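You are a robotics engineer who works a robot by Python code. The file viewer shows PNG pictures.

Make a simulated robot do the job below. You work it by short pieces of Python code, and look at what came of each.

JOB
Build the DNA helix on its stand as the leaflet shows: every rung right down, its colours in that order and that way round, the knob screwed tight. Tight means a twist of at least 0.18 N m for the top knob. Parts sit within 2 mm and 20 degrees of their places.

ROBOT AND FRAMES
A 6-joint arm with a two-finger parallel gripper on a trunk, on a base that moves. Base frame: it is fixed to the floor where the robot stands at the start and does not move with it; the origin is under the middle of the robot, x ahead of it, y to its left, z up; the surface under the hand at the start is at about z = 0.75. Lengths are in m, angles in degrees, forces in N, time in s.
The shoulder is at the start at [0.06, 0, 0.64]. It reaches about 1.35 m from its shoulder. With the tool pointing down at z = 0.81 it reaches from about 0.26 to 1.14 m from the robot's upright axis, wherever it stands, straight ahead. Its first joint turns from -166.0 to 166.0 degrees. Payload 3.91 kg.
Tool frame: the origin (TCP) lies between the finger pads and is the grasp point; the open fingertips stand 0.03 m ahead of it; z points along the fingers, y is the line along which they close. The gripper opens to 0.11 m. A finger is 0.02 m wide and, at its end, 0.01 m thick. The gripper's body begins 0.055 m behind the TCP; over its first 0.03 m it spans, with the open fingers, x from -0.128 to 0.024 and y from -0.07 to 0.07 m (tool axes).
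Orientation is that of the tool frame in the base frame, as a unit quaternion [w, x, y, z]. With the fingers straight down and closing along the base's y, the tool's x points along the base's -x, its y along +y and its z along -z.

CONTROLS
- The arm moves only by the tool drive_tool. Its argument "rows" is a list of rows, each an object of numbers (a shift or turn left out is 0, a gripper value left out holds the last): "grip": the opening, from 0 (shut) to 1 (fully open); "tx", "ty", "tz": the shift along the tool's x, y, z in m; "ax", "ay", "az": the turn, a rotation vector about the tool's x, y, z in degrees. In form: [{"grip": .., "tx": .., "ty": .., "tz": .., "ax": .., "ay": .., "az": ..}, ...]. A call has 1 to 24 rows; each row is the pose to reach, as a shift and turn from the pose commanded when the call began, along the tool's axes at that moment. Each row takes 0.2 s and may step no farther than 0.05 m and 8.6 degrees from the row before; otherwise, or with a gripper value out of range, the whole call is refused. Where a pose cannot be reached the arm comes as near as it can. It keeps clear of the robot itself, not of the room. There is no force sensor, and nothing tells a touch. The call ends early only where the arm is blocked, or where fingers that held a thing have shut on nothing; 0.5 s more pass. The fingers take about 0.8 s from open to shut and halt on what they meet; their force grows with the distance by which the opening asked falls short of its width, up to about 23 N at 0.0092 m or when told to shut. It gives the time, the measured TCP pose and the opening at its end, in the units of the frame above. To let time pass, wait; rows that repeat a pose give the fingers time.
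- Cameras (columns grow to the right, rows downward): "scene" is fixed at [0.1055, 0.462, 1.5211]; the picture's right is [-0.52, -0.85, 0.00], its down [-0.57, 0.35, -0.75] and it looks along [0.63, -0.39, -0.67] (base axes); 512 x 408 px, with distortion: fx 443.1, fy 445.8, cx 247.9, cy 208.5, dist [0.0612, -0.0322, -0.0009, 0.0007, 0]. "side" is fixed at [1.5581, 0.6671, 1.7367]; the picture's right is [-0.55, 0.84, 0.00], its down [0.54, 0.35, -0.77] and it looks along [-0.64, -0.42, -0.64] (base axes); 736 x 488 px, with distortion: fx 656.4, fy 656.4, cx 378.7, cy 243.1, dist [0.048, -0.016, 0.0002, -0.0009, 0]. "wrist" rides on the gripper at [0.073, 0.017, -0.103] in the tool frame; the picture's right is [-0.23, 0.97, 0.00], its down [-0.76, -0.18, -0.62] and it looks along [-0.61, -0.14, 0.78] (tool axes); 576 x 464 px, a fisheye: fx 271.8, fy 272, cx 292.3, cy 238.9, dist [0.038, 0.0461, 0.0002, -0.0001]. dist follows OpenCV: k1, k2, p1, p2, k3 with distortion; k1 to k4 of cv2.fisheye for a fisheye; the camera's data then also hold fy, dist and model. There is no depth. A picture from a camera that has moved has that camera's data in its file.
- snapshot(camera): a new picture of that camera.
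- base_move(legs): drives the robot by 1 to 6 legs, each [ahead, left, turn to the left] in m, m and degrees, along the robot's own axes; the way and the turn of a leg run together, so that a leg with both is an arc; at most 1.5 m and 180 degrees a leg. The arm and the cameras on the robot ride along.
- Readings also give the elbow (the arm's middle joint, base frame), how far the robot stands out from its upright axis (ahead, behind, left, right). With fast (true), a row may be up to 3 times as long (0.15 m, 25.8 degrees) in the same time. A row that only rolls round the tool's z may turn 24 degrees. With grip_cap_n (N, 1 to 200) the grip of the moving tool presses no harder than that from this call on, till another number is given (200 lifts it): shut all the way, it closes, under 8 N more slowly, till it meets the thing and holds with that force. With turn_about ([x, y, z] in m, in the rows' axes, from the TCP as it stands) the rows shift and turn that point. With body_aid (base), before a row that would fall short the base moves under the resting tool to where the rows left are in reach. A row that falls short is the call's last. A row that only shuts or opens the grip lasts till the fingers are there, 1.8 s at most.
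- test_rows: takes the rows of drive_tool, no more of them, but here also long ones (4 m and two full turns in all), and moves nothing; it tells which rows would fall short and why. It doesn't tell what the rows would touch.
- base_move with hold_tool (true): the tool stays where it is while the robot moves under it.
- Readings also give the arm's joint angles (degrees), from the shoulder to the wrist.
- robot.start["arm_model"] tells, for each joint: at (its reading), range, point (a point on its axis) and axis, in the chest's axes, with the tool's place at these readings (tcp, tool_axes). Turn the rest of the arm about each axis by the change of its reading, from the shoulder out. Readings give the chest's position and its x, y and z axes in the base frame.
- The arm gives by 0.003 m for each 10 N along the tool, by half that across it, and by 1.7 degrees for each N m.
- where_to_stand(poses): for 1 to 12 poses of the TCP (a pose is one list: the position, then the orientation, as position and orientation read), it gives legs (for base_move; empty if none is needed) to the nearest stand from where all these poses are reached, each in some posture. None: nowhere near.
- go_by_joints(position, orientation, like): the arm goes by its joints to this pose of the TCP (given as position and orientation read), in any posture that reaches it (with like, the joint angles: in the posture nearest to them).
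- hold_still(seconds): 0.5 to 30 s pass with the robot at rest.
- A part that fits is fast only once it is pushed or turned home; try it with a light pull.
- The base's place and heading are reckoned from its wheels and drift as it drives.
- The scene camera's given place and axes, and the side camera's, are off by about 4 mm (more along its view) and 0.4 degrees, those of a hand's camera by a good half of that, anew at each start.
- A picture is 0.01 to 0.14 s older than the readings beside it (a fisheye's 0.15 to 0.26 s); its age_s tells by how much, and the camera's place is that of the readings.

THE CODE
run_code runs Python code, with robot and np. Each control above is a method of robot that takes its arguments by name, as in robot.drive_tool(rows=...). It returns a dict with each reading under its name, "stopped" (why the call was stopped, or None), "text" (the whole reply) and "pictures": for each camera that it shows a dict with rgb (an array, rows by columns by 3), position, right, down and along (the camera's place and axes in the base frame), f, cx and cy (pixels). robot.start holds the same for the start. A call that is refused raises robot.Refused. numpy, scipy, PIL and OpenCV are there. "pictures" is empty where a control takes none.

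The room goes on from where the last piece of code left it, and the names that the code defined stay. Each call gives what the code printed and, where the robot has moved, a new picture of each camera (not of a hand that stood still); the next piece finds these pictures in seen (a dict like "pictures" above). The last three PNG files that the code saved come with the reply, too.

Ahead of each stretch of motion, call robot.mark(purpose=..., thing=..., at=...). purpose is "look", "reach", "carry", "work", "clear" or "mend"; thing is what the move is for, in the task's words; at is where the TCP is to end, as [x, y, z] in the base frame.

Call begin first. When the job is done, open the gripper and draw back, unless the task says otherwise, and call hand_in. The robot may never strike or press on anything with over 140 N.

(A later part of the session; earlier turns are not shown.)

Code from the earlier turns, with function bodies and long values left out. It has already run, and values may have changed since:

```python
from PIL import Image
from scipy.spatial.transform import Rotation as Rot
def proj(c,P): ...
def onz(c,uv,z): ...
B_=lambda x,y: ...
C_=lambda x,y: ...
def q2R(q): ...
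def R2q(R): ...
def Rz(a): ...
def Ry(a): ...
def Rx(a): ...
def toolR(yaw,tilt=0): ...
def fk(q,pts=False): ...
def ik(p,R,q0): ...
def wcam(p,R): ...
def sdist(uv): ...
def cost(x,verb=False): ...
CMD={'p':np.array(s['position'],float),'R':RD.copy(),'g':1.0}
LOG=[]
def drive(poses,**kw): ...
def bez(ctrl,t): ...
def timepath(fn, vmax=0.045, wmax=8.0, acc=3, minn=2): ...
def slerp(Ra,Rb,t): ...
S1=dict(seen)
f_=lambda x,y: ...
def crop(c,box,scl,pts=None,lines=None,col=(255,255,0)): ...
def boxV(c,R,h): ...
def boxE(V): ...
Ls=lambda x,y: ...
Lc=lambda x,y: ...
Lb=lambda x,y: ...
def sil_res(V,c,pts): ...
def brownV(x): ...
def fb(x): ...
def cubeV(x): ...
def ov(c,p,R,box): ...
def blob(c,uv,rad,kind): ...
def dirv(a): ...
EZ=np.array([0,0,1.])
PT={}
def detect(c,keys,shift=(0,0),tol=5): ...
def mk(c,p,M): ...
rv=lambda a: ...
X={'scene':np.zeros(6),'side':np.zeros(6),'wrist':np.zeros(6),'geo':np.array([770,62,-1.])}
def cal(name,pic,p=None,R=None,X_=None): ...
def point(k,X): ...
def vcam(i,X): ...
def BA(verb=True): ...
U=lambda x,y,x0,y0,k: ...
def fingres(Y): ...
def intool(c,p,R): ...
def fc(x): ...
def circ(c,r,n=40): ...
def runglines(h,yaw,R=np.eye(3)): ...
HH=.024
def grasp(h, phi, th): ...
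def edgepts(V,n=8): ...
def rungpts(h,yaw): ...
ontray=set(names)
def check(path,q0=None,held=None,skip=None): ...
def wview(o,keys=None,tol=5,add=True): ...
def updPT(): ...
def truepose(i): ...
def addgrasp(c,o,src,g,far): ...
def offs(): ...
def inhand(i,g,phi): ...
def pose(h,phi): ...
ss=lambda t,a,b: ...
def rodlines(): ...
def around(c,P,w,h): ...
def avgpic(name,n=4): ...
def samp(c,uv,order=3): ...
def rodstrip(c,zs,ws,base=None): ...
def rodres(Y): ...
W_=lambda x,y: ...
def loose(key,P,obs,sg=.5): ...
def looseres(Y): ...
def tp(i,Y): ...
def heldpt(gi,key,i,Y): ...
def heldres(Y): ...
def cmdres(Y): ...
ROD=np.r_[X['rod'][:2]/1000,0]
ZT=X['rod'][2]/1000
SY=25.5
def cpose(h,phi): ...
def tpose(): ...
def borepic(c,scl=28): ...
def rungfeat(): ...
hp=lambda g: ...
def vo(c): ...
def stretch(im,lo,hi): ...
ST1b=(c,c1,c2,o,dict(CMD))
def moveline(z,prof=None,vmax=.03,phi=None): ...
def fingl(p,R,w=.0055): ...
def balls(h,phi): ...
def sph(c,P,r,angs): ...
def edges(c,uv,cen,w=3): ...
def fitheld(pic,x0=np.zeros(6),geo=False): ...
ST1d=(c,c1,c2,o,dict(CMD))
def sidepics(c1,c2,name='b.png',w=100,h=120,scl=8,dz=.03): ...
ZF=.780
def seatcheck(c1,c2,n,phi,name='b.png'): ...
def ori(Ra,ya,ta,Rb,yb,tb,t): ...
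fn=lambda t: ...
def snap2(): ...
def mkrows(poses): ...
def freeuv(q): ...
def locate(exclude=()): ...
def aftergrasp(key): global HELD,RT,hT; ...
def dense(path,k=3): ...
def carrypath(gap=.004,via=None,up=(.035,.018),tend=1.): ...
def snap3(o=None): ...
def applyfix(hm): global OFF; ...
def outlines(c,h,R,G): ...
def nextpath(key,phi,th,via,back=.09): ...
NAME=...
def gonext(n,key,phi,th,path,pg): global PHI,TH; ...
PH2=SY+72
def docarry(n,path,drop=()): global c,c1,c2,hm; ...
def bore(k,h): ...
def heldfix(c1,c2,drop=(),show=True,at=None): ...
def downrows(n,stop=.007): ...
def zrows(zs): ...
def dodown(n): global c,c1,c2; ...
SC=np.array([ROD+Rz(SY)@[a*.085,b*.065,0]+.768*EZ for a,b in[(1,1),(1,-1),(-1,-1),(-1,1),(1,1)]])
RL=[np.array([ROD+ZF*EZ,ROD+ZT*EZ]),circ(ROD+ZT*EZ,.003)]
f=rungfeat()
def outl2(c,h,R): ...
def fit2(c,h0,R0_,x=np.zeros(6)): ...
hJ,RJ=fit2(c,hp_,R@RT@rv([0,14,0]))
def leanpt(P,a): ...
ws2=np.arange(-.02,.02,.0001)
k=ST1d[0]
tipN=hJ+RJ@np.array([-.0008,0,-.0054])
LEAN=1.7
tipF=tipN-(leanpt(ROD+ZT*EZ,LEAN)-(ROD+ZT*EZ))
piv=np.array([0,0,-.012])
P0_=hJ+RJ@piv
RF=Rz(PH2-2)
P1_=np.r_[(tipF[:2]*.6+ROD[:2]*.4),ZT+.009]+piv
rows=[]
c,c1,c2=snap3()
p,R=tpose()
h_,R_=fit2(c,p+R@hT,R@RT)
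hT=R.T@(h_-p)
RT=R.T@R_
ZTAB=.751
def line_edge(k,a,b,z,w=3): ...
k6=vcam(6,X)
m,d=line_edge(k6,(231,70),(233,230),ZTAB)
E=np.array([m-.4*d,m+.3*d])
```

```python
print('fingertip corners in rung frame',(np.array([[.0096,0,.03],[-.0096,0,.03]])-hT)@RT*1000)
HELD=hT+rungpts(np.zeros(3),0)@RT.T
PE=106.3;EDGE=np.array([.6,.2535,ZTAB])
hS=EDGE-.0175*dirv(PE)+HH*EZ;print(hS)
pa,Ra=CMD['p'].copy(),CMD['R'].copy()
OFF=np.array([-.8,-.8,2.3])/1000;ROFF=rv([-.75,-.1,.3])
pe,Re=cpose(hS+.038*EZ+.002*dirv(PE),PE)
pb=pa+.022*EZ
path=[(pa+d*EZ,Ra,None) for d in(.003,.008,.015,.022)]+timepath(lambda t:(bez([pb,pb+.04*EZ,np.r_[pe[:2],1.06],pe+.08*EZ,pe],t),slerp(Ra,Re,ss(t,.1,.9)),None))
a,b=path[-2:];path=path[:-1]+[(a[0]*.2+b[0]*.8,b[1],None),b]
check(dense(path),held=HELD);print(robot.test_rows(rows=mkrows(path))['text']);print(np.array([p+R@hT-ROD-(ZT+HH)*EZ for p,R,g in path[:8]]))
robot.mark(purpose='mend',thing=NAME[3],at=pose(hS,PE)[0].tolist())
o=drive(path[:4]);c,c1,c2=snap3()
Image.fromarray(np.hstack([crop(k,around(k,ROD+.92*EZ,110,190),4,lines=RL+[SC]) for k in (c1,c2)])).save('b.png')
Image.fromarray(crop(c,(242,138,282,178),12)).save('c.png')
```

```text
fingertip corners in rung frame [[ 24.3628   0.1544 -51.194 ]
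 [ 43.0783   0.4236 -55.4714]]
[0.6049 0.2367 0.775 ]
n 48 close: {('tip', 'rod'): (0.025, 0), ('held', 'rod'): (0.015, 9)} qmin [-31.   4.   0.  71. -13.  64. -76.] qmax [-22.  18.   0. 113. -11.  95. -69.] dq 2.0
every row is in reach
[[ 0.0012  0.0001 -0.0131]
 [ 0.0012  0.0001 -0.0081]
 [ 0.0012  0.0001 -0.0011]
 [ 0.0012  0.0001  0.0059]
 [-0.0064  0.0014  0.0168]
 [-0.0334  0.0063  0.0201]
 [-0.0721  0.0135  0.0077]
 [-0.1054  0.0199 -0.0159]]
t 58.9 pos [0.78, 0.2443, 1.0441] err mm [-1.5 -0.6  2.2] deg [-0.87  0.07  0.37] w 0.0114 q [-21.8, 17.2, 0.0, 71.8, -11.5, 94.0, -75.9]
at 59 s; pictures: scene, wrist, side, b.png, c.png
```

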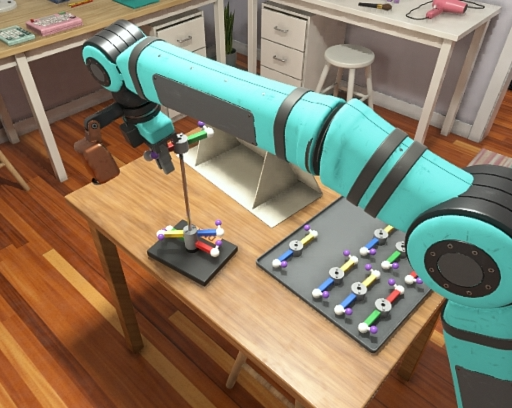

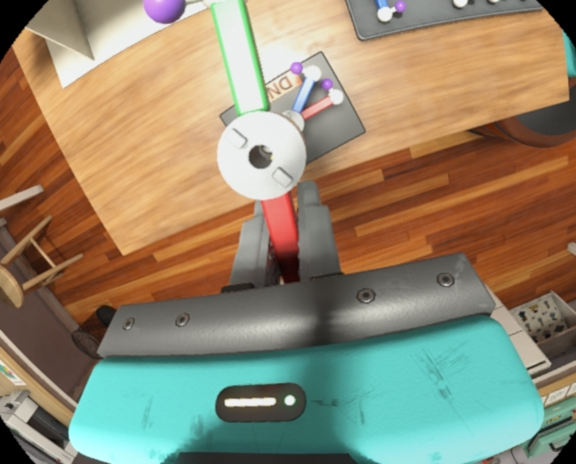

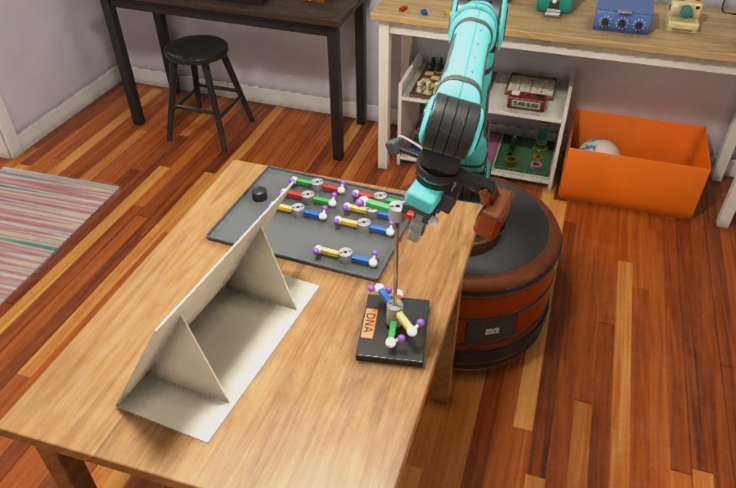

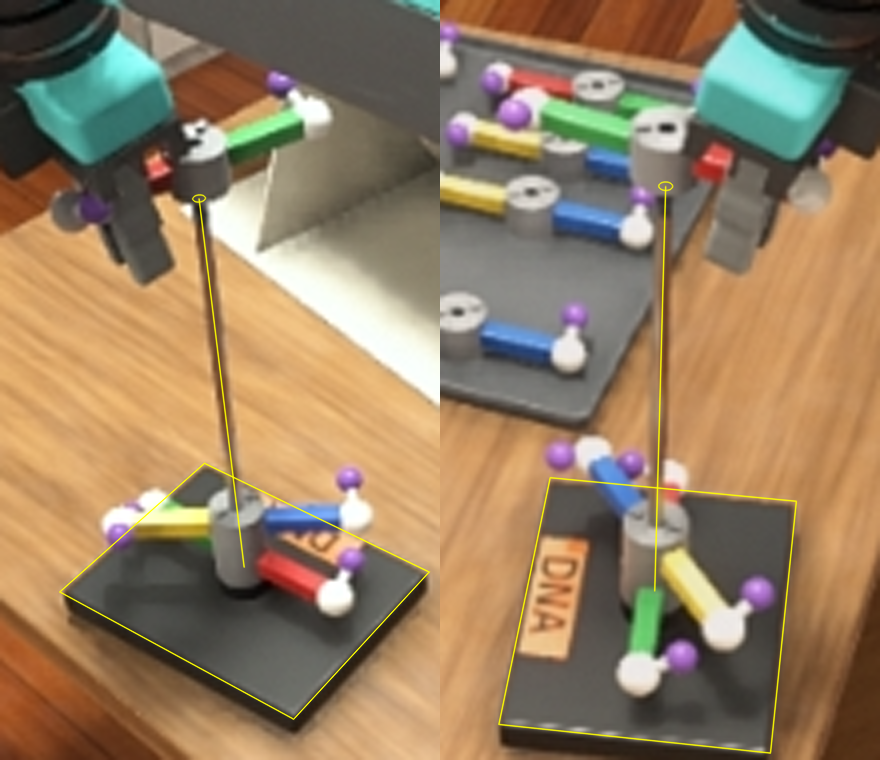

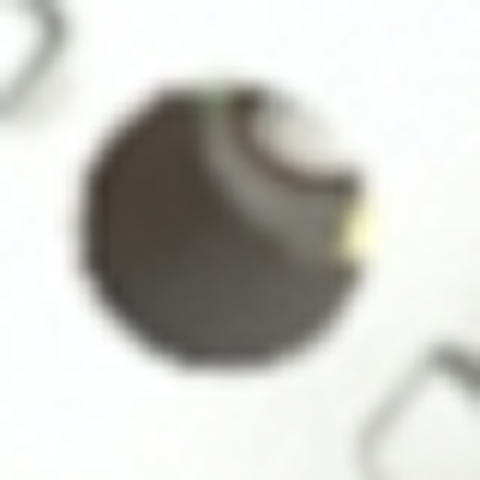

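```python
CMD['R']=rv([-.8,-.03,.42])@CMD['R'];CMD['p']=CMD['p']+np.array([-1.6,-.6,.6])/1000;NLOG=len(LOG)
OFF=np.array([0,-.6,2.1])/1000;ROFF=rv([0,.07,0])
pa,Ra=CMD['p'].copy(),CMD['R'].copy();pe,Re=cpose(hS+.038*EZ+.002*dirv(PE),PE)
path=timepath(lambda t:(bez([pa,pa+.02*EZ+.03*dirv(165),np.r_[pe[:2],1.04],pe+.08*EZ,pe],t),slerp(Ra,Re,ss(t,.1,.9)),None))
a,b=path[-2:];path=path[:-1]+[(a[0]*.2+b[0]*.8,b[1],None),b]
check(dense(path),held=HELD)
o=drive(path);c,c1,c2=snap3();hm=heldfix(c1,c2,show=False)
p,R=tpose();h_,R_=fit2(c,p+R@hT,R@RT)
EL=[np.linspace(EDGE-.1*dirv(16.3),EDGE+.1*dirv(16.3),10)]
Image.fromarray(np.hstack([crop(k,around(k,hS+.02*EZ,110,100),7,lines=EL+fingl(p,R)+[circ(hS-HH*EZ,.016)]) for k in (c1,c2)])).save('b.png')
Image.fromarray(crop(c,(120,80,440,280),4,lines=EL)).save('c.png')
```

```text
n 36 close: {('tip', 'rod'): (0.026, 0), ('held', 'rod'): (0.012, 2)} qmin [-32.   4.   0.  72. -14.  64. -76.] qmax [-22.  17.   0. 114. -12.  94. -69.] dq 2.0
t 61.6 pos [0.593, 0.2786, 0.7883] err mm [0.3 0.7 1.5] deg [-0.03  0.3  -0.11] w 0.0112 q [-31.8, 6.4, 0.0, 113.5, -13.7, 64.2, -68.8]
0h [0.31 0.12]; 0p0 x; 0p1 x; 1h [0.24 0.7 ]; 1p0 x; 1p1 [0.31 0.41];  
 offset [ 0.39  0.08 -1.17] max res 0.41 hub - rod, bias taken off [-179.91   34.34  811.53]
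[-0.    0.05 -0.02 -0.06  0.15 -0.02] 0.07
at 62 s; pictures: scene, wrist, side, b.png, c.png
```

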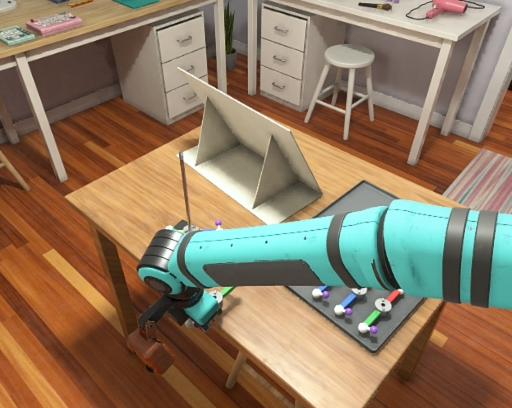

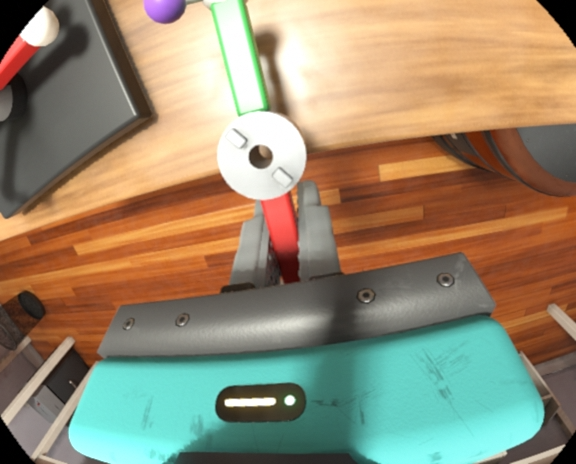

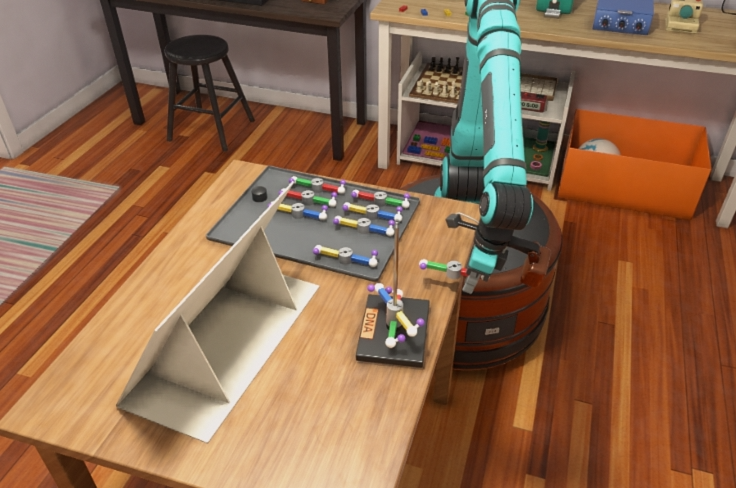

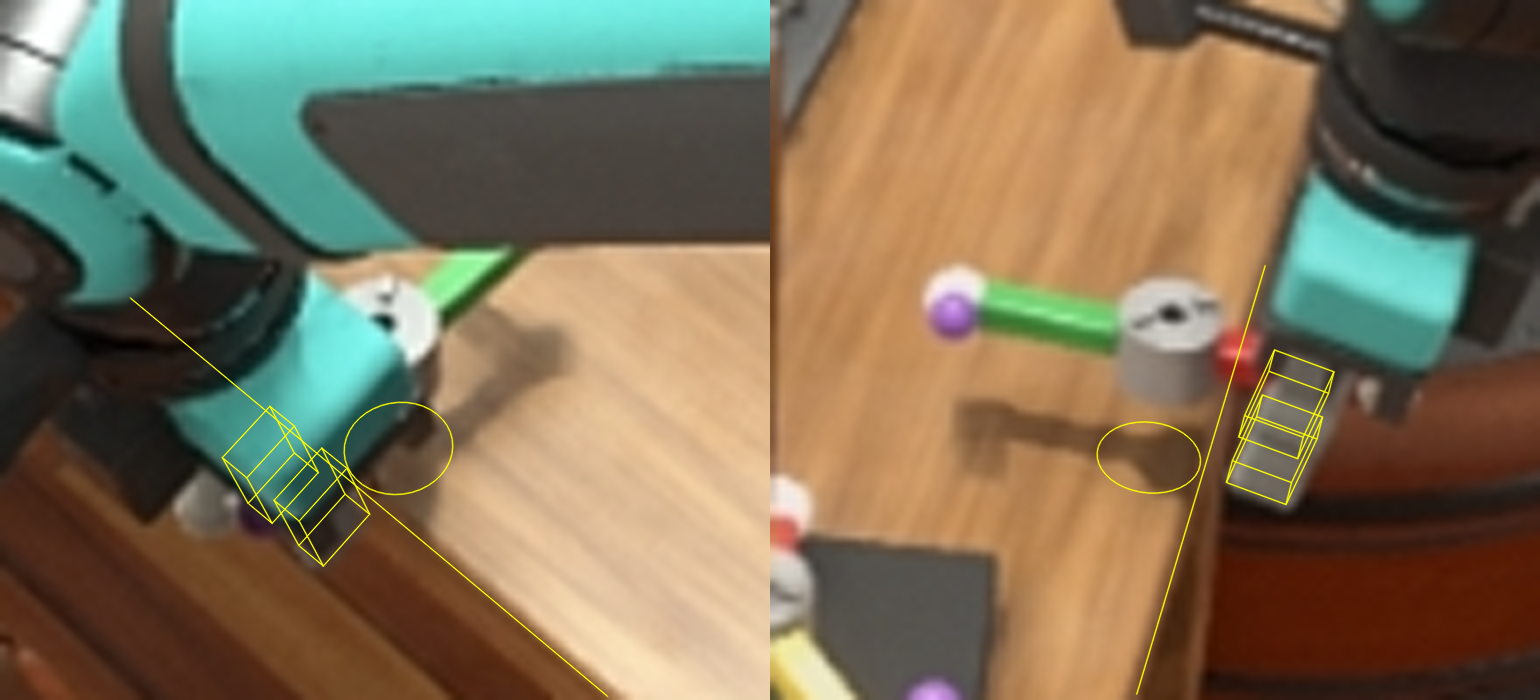

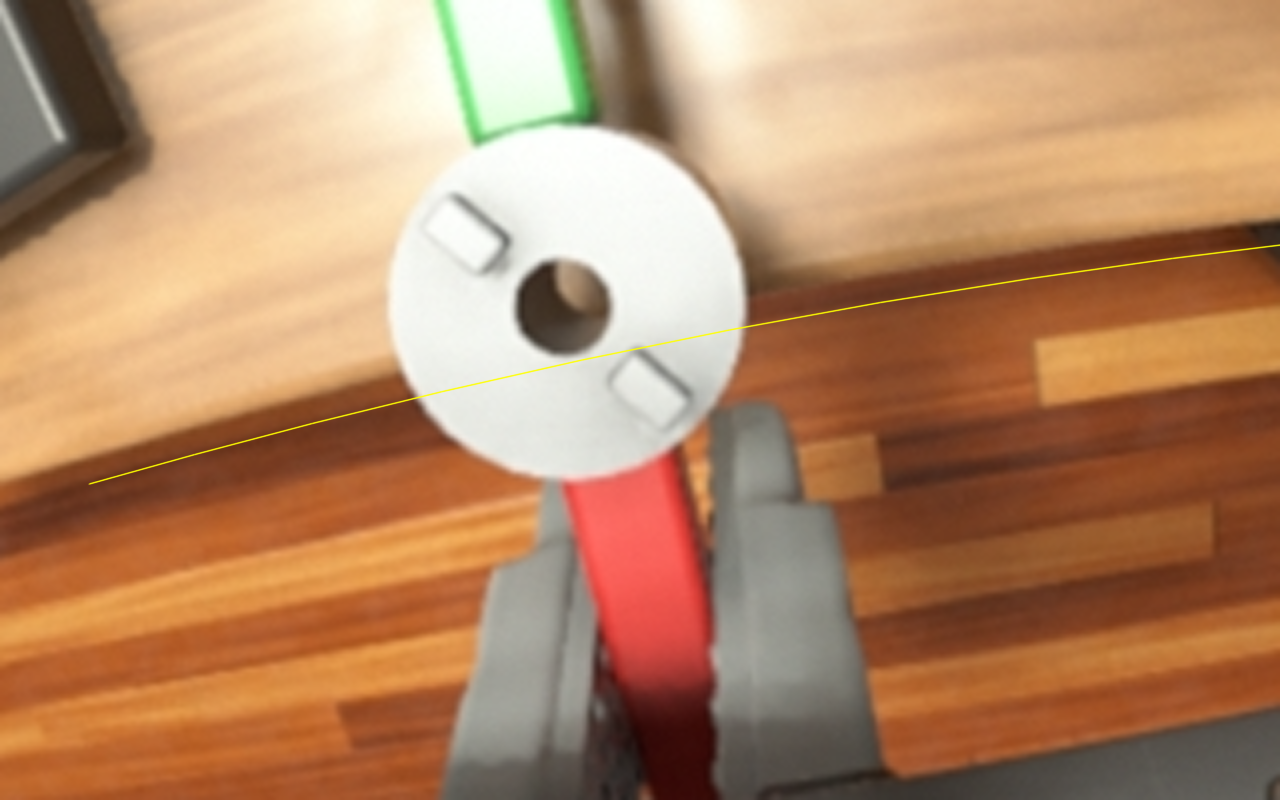

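```python
hS=hS-.0045*dirv(PE);OFF=np.array([.3,-.3,1.3])/1000
pa,Ra=CMD['p'].copy(),CMD['R'].copy();pe,Re=cpose(hS-.0008*EZ,PE)
rows=[(np.r_[pe[:2],pe[2]+d],Re,None) for d in(.03,.015,.005,.001,0)]
o=drive(rows);c,c1,c2=snap3();hm=heldfix(c1,c2,show=False)
p,R=tpose();h_,R_=fit2(c,p+R@hT,R@RT)
line_edge(c,(320,144),(400,133),ZTAB,10)
Image.fromarray(np.hstack([crop(k,around(k,hS,90,70),8,lines=[circ(hS-HH*EZ,.016)]) for k in (c1,c2)])).save('b.png')
```

```text
t 62.8 pos [0.5946, 0.2722, 0.7508] err mm [0.4 0.8 2. ] deg [ 0.04 -0.17 -0.06] w 0.0112 q [-31.2, 7.8, 0.0, 116.3, -14.6, 59.7, -67.9]
0h [0.3  0.33]; 0p0 x; 0p1 x; 1h [ 0.2  -0.06]; 1p0 x; 1p1 [ 0.52 -0.34];  
 offset [-0.84 -0.07 -0.34] max res 0.09 hub - rod, bias taken off [-179.32   27.95  773.56]
[-0.03  0.04  0.01 -0.05  0.15 -0.01] 0.08
edge [0.5673 0.2226 0.751 ] dir 14.863540798320244 y at .60/.70 [0.2313 0.2578] sd 0.002295960461610821
at 63 s; pictures: scene, wrist, side, b.png
```

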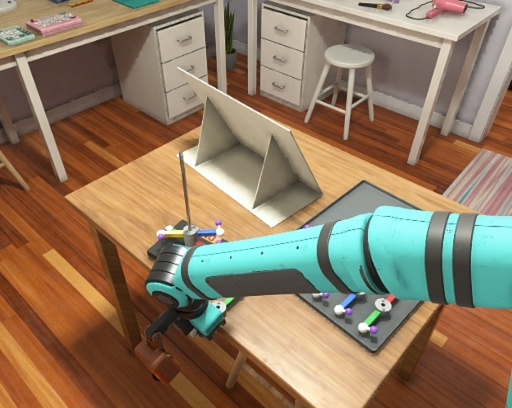

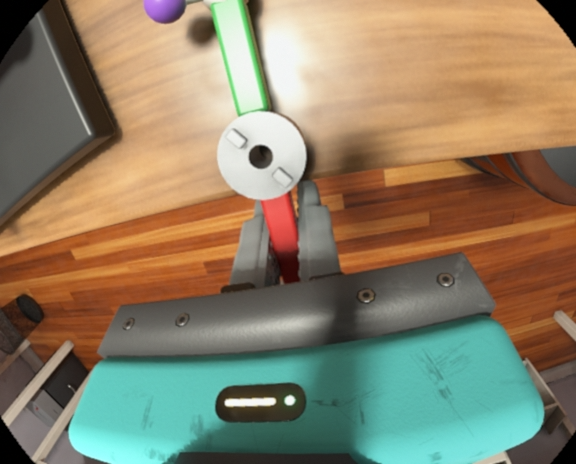

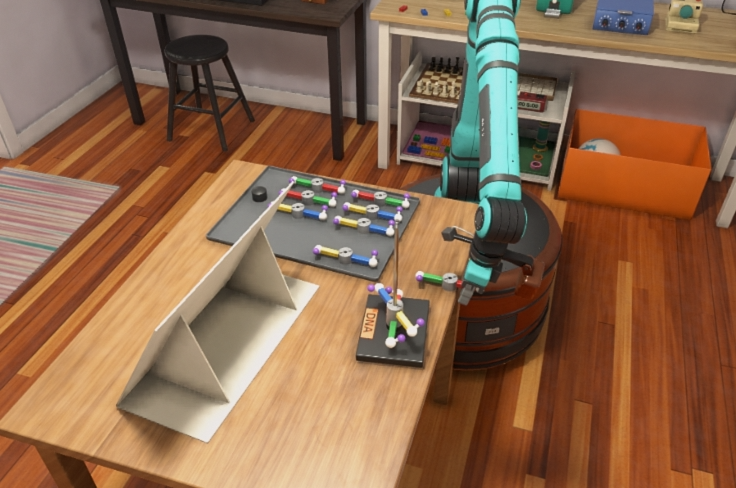

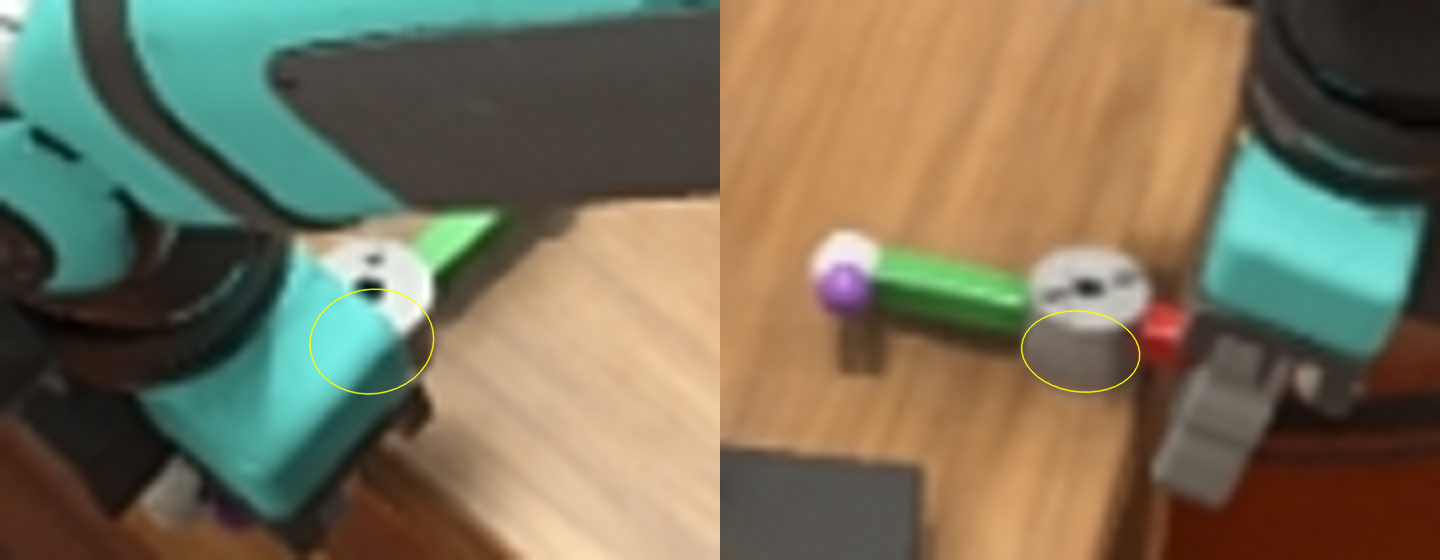

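```python
m,d=line_edge(c,(325,177),(420,164),ZTAB,4);marg=(m-h_)@dirv(PE);print('hub centre inside the edge by',marg)
assert marg>.013
o=drive([(CMD['p'],CMD['R'],.22)]);c,c1,c2=snap3();h_,R_=fit2(c,h_,R_);print(h_,Rot.from_matrix(Rz(PE).T@R_).as_rotvec(degrees=True))
hm=heldfix(c1,c2,show=False,at=(h_,R_))
```

```text
edge [0.559  0.2372 0.751 ] dir 14.231240105626915 y at .60/.70 [0.2476 0.2729] sd 0.0003305288406206454
hub centre inside the edge by 0.01779402109130599
t 63.4 pos [0.5932, 0.2721, 0.7491] err mm [-1.   0.7  0.3] deg [-0.05 -0.11 -0.07] w 0.0243 q [-31.3, 7.8, 0.0, 116.3, -14.6, 59.7, -67.8]
[-1.77 -0.08  7.12 10.68 -6.72  3.16] 0.25
[0.6044 0.2323 0.7813] [10.634  -6.571   3.1445]
0h [-0.49  0.22]; 0p0 x; 0p1 x; 1h x; 1p0 x; 1p1 [ 1.45 -1.26];  
 offset [-1.98  2.03  3.02] max res 0.09 hub - rod, bias taken off [-182.27   30.    784.05]
at 63 s; pictures: scene, wrist, side
```

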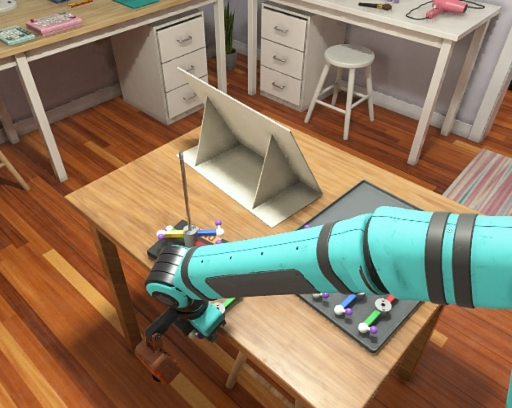

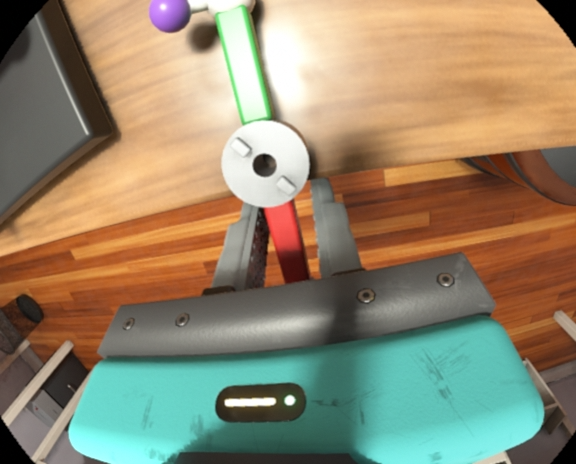

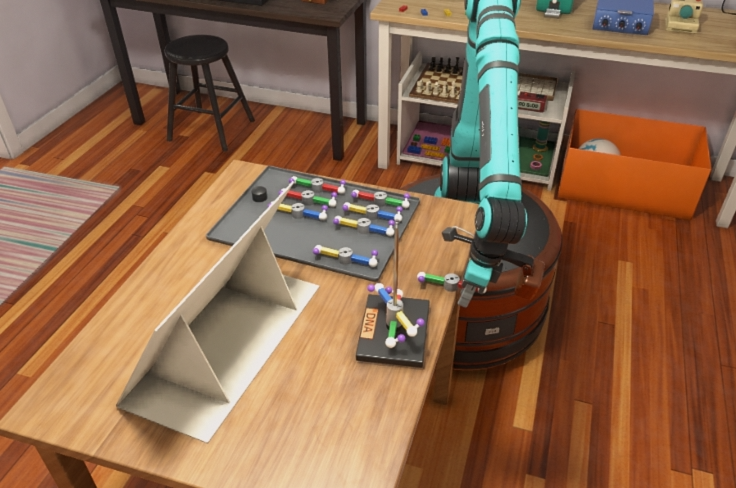

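```python
c,c1,c2=snap3();hb=blob(c,(264,165),10,'h')[0];h0=onz(c,hb,.773)
h_,R_=fit2(c,h0,Rz(PE));print(h_,Rot.from_matrix(Rz(PE).T@R_).as_rotvec(degrees=True),'margin',(m-h_)@dirv(PE))
hm=heldfix(c1,c2,show=False,at=(h_,R_))
p,R=tpose();print('purple in tool',R.T@(h_+R_@f['p0']-p))
Image.fromarray(np.hstack([crop(k,around(k,hS,90,70),8,lines=runglines(h_,0,R_)) for k in (c1,c2)])).save('b.png')
Image.fromarray(crop(c,(140,0,380,290),3,lines=runglines(h_,0,R_))).save('c.png')
```

```text
[-0.17  0.03  0.28 -0.02 -0.2  -0.1 ] 0.09
[0.6048 0.2356 0.7733] [-0.0234 -0.1993 -0.1027] margin 0.014364203021194445
0h [1.01 0.1 ]; 0p0 x; 0p1 x; 1h [0.52 0.1 ]; 1p0 x; 1p1 [ 0.73 -0.02];  
 offset [-0.41  0.21 -0.17] max res 1.0 hub - rod, bias taken off [-180.29   31.44  772.8 ]
purple in tool [-0.0205  0.0198 -0.0284]
at 63 s; pictures: b.png, c.png
```

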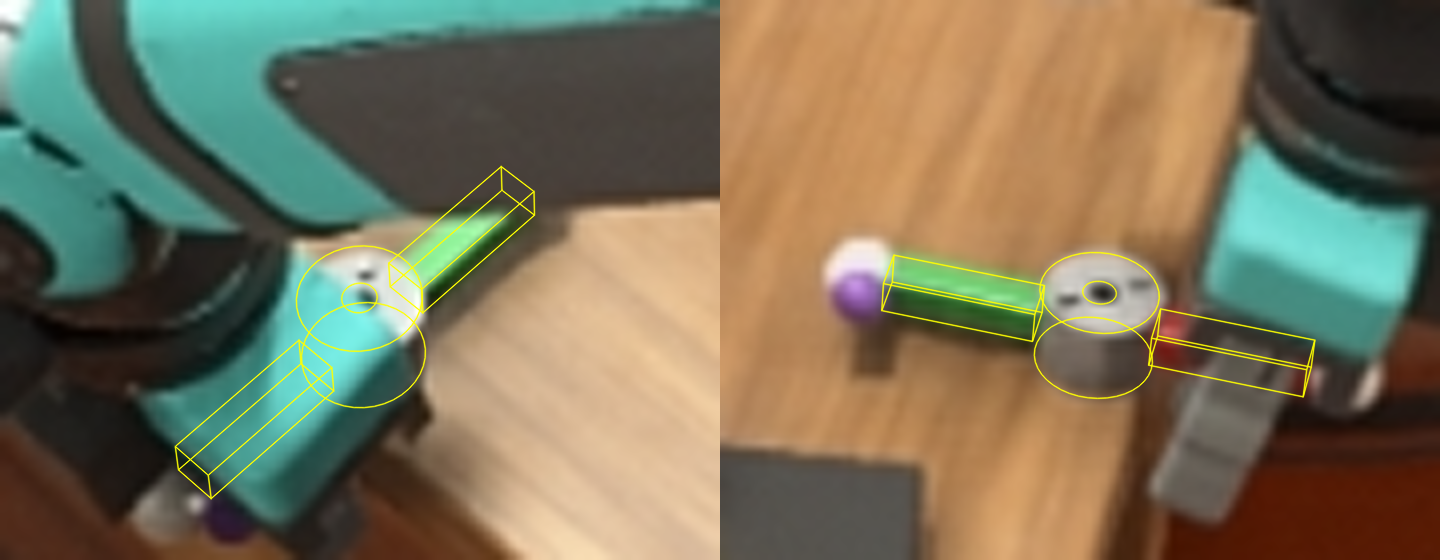

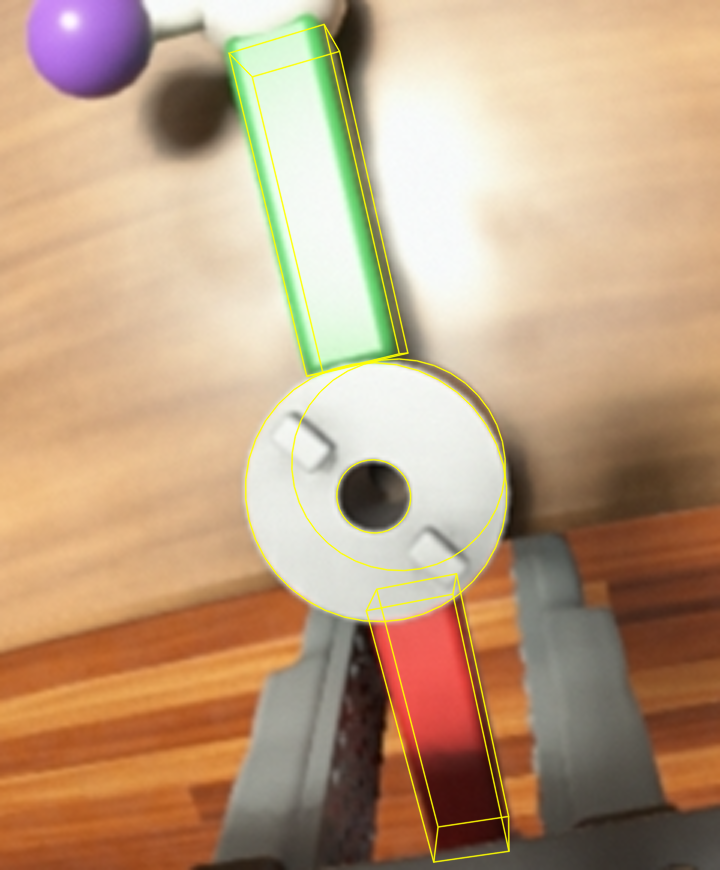

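```python
PHI=PE;TH=23;pg,Rg=grasp(h_,PHI,TH);pe,Re=pg-OFF,ROFF.T@Rg
pa,Ra=CMD['p'].copy(),CMD['R'].copy();ft=np.array([.0096,0,.03]);fa,fe=pa+Ra@ft,pe+Re@ft
rows=[]
for t in (.15,.45,.75,.93,1):
    Rr=slerp(Ra,Re,t*t);fp=np.r_[fa[:2]+(fe[:2]-fa[:2])*t*t,fa[2]+(fe[2]-fa[2])*t];rows.append((fp-Rr@ft,Rr,None))
    print((Rr.T@(h_+R_@f['p0']-OFF-rows[-1][0])*1000).round(1))
o=drive(rows+[(pe,Re,0.)]);c,c1,c2=snap3()
pt,Rt=tpose();hT=Rt.T@(h_-pt);RT=Rt.T@Rz(PHI);x=fitheld(c);hT=hT+RT@np.r_[x[:2]-[.1,0],x[2]-.3]/1000;RT=RT@rv([0,0,x[5]-.3]);HELD=hT+rungpts(np.zeros(3),0)@RT.T
print(Rot.from_matrix(toolR(0,TH)@RT).as_rotvec(degrees=True))
# has the stand moved?
def rodlat(k,zz=(.90,1.0)):
    im,n=rodstrip(k,np.arange(*zz,.0005),ws2);g=np.gradient(im.mean((0,2)));sel=abs(ws2)<.008;return ws2[sel][g[sel].argmin()]*1e3,ws2[sel][g[sel].argmax()]*1e3
print('rod edges scene',rodlat(c1),rodlat(ST1b[1]),'side',rodlat(c2,(.89,.95)),rodlat(cal('side',S1['side']),(.89,.95)))
seatcheck(c1,c2,2,SY+36)
PH2=SY+72;OFF=np.array([.3,.4,.6])/1000;ROFF=rv([-.05,.03,-.1])
path=carrypath(gap=.003,via=(.63,.24,1.09),up=(.045,.022),tend=.85);check(dense(path),held=HELD);print(robot.test_rows(rows=mkrows(path))['text'])
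```

```text
[-21.4  19.8 -23.2]
[-21.8  19.8 -13.3]
[-21.   19.9  -4.3]
[-20.4  20.    0.8]
[-20.1  20.    2.6]
t 65.3 pos [0.591, 0.2801, 0.7833] err mm [-0.7  0.5  1. ] deg [-0.15 -0.03  0.06] w 0.011 q [-35.1, 7.9, 0.0, 113.5, -23.7, 68.0, -60.3]
in hand: shift mm (out,side,up) [ 0.02 -0.09 -0.07] turn (roll,pitch + = far end up,yaw) [ 0.33 -0.03 -0.59] med 0.17 
[-0.      0.     -0.8908]
rod edges scene (np.float64(-3.6000000000000996), np.float64(3.6999999999998563)) (np.float64(-3.900000000000098), np.float64(3.2999999999998586)) side (np.float64(0.09999999999987796), np.float64(3.6999999999998563)) (np.float64(0.3999999999998761), np.float64(3.899999999999855))
  ball 0 cam 0 [-0.05 -0.12] size 1.02 px per mm up [-0.06 -0.32]
  ball 0 cam 1 [-0.11 -0.01] size 1.18 px per mm up [ 0.02 -0.37]
ball 0 off mm [ 0.3 -0.1  0.2]
  ball 1 cam 0 [-0.09 -0.07] size 0.89 px per mm up [-0.02 -0.32]
  ball 1 cam 1 [ 0.48 -0.33] size 0.95 px per mm up [-0.   -0.36]
ball 1 off mm [-0.6  0.6  0.9]
n 42 close: {('tip', 'rod'): (0.03, 41), ('held', 'rod'): (0.016, 41)} qmin [-35.   5.   0.  67. -24.  68. -76.] qmax [-25.  19.   0. 113. -22. 101. -61.] dq 2.0
every row is in reach
at 65 s; pictures: scene, wrist, side, b.png
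```

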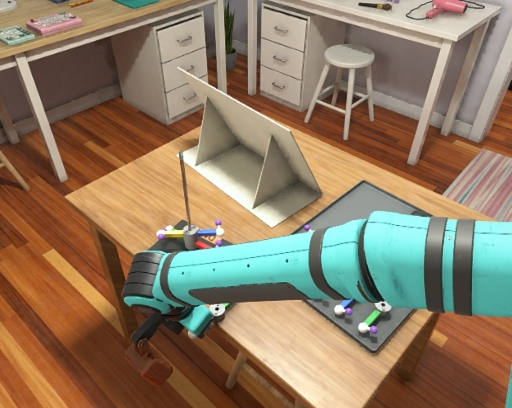

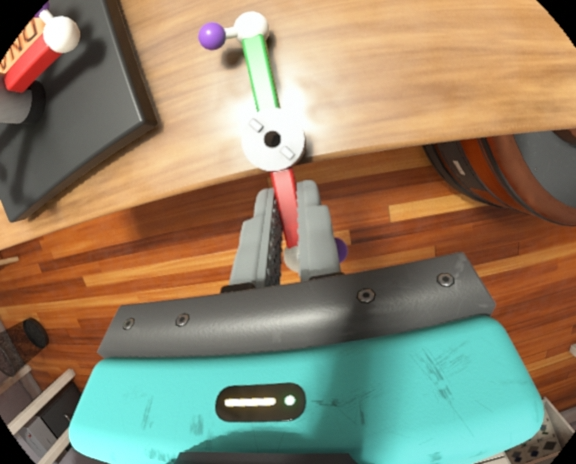

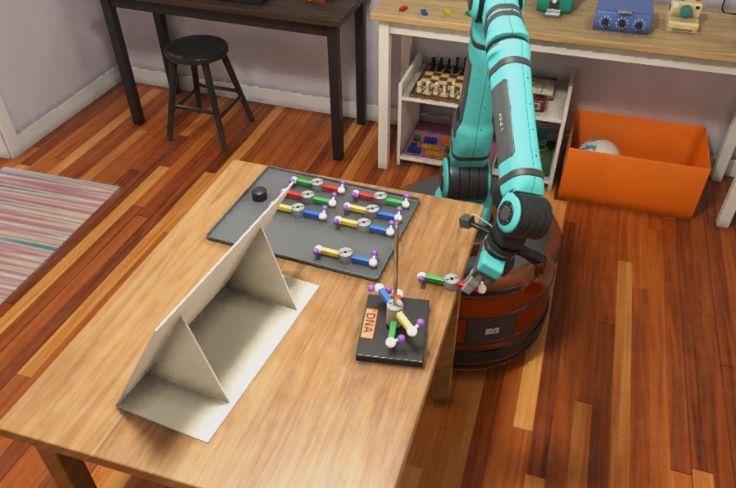

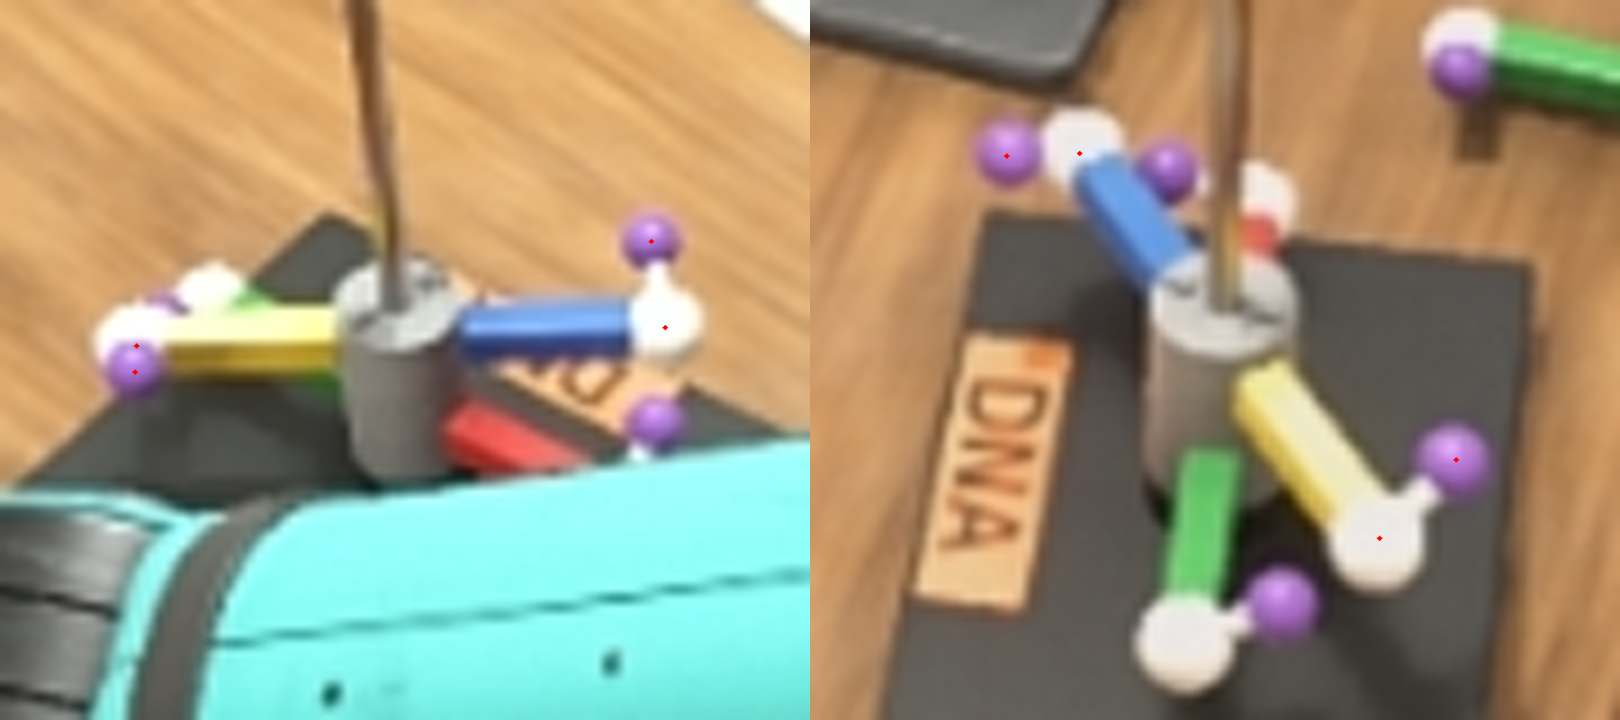

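```python
ROD=ROD+np.array([-.2,-.33,0])/1000
path=carrypath(gap=.003,via=(.63,.24,1.09),up=(.045,.022),tend=.85)
def refit(c):
    global hT,RT
    x=fitheld(c);hT=hT+RT@np.r_[x[0]-.1,x[1],0]/1000;RT=RT@rv([0,0,x[5]]);return x
def docarry(n,path,drop=()):
    global c,c1,c2,hm
    robot.mark(purpose='carry',thing=NAME[n],at=pose(ROD+(ZF+n*HH)*EZ,PH2)[0].tolist())
    drive(path);robot.hold_still(seconds=.5);c,c1,c2=snap3();refit(c)
    Image.fromarray(borepic(c,20)).save('a.png');hm=heldfix(c1,c2,drop)
def borepic(c,scl=20):
    p,R=tpose();c=cal('wrist',c,p,R);h=p+R@hT;Rr=R@RT;b=around(c,h,30,30)
    L=[h+circ(np.zeros(3),.0045)@Rr.T,h+circ(-(h[2]-ZT)*EZ,.003)@Rr.T]
    return np.hstack([crop(c,b,scl),crop(c,b,scl,lines=L,col=(255,0,0))])
docarry(3,path)
```

```text
t 68.5 pos [0.7784, 0.2487, 1.074] err mm [0.7 0.3 1.9] deg [-0.05  0.17 -0.08] w 0.011 q [-24.9, 18.3, 0.0, 68.3, -22.3, 99.3, -75.9]
in hand: shift mm (out,side,up) [0.07 0.04 0.6 ] turn (roll,pitch + = far end up,yaw) [ 0.35 -0.16  0.36] med 0.15 
0h [ 0.15 -0.21]; 0p0 [-0.11 -0.4 ]; 0p1 x; 1h [ 0.23 -0.23]; 1p0 x; 1p1 [-0.01 -0.8 ];  
 offset [-0.29  0.08  0.6 ] max res 0.16 hub - rod, bias taken off [  -0.02   -0.3  1062.22]
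at 69 s; pictures: scene, wrist, side, a.png, c.png
```

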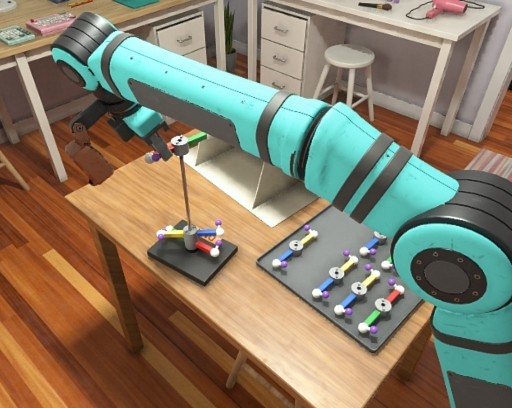

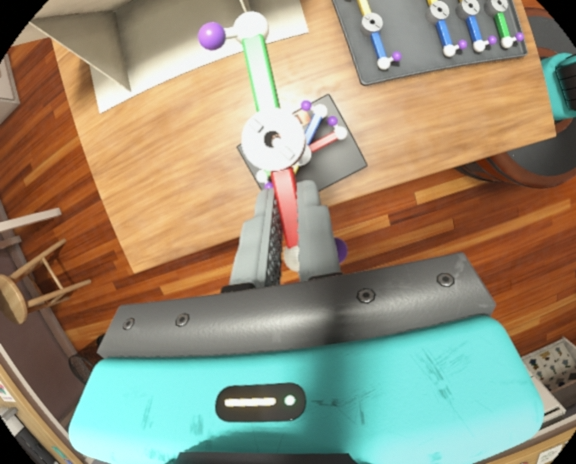

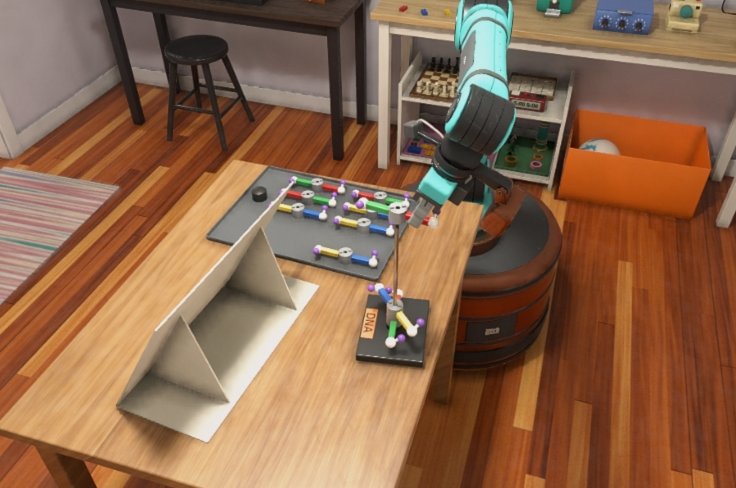

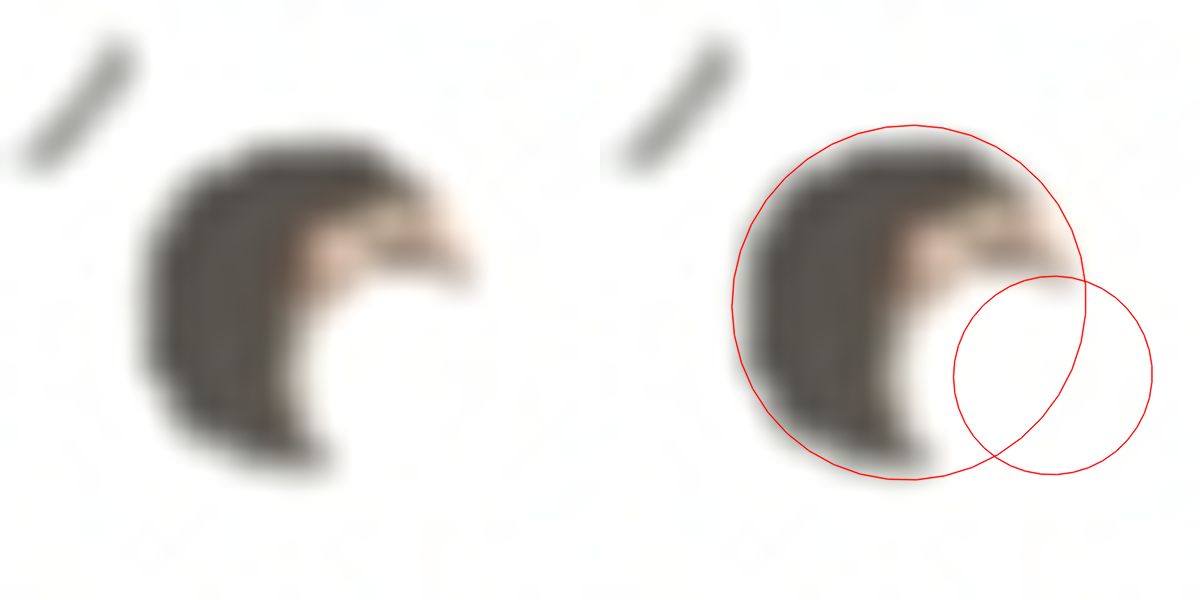

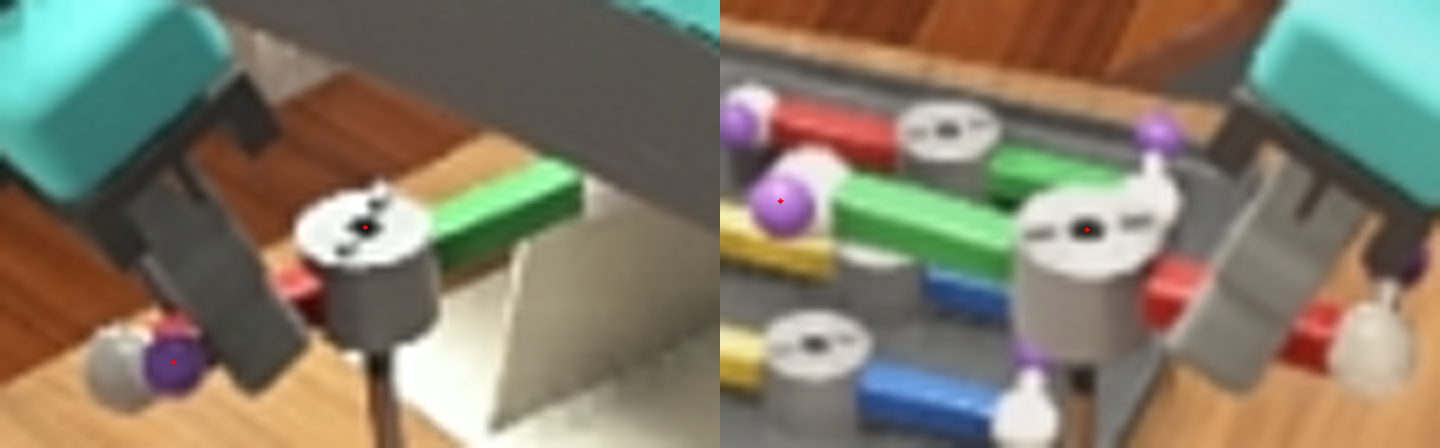

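```python
ST3=(c,c1,c2,dict(CMD))
p,R=tpose();ob=detect(c,[k for k in PT if k[:2] in ontray and freeuv(proj(c,PT[k])[0])],tol=3)
print({k:(v-proj(c,PT[k])[0]).round(2) for k,v in ob.items()})
for n,phi,dd in ((1,SY,[-1.1,-.8,0]),(2,SY+36,[-.5,.3,.5])):
    P=balls(ROD+(ZF+n*HH)*EZ,phi)[2]+np.array(dd)/1000;b=blob(c,proj(c,P)[0],5,'p');print(n,b[0]-proj(c,P)[0])
print(c['rgb'][133:149,268:283,2])
ws3=np.arange(-.022,.02201,.0001);zs3=np.arange(1.075,.99,-.0002);ims=[]
for S,b in ((ST1b,ROD+np.array([.0002,.00033,0])),(ST3,ROD)):
    for k in S[1:3]:
        im,n=rodstrip(k,zs3,ws3,b);im=np.clip(im,0,255).astype(np.uint8).copy()
        for w in(-16,-4,4,16):im[::6,220+w*10]=(0,255,255)
        ims.append(im)
Image.fromarray(np.vstack([np.hstack(ims[:2]),np.hstack(ims[2:])])).resize((1323,1275)).save('a.png')
Image.fromarray(crop(c,(225,85,380,205),8,lines=[SC])).save('b.png')
```

```text
{'L1h': array([-1.27, -0.07]), 'L2h': array([-1.28,  0.1 ]), 'L4h': array([-1.  ,  0.17])}
1 [-1.8628  0.8792]
2 [-0.6872  0.3517]
[[ 84  77  77  77  74  73  75  81 101 137 194 237 252 253 254]
 [ 76  79  78  76  78  85  96 117 136 139 175 221 250 253 254]
 [ 79  79  76  76  98 128 140 141 151 144 165 207 239 252 255]
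 [ 78  77  74  78 113 157 170 152 134 130 145 179 222 252 253]
 [ 77  78  73  79 113 152 173 185 178 176 177 181 210 249 254]
 [ 77  76  74  87 122 161 197 232 241 242 236 222 229 253 254]
 [ 77  75  78 108 155 202 238 253 255 255 255 255 255 254 255]
 [ 78  76  80 122 185 236 255 253 254 255 253 254 255 254 255]
 [ 80  76  85 135 205 248 252 254 255 255 254 255 254 254 255]
 [ 79  75  89 148 215 252 253 254 255 254 254 254 253 253 255]
 [ 80  78  88 143 209 252 254 255 255 255 254 255 254 253 255]
 [ 80  79  81 123 198 248 255 255 255 255 254 255 255 255 255]
 [101  85  79 107 178 235 255 255 255 255 255 254 255 255 255]
 [163 127 109 110 147 205 249 255 255 255 255 254 255 255 255]
 [225 199 187 179 186 217 251 255 254 253 255 255 255 255 254]
 [255 252 246 239 240 247 255 255 255 255 255 255 255 255 255]]
at 69 s; pictures: a.png, b.png
```

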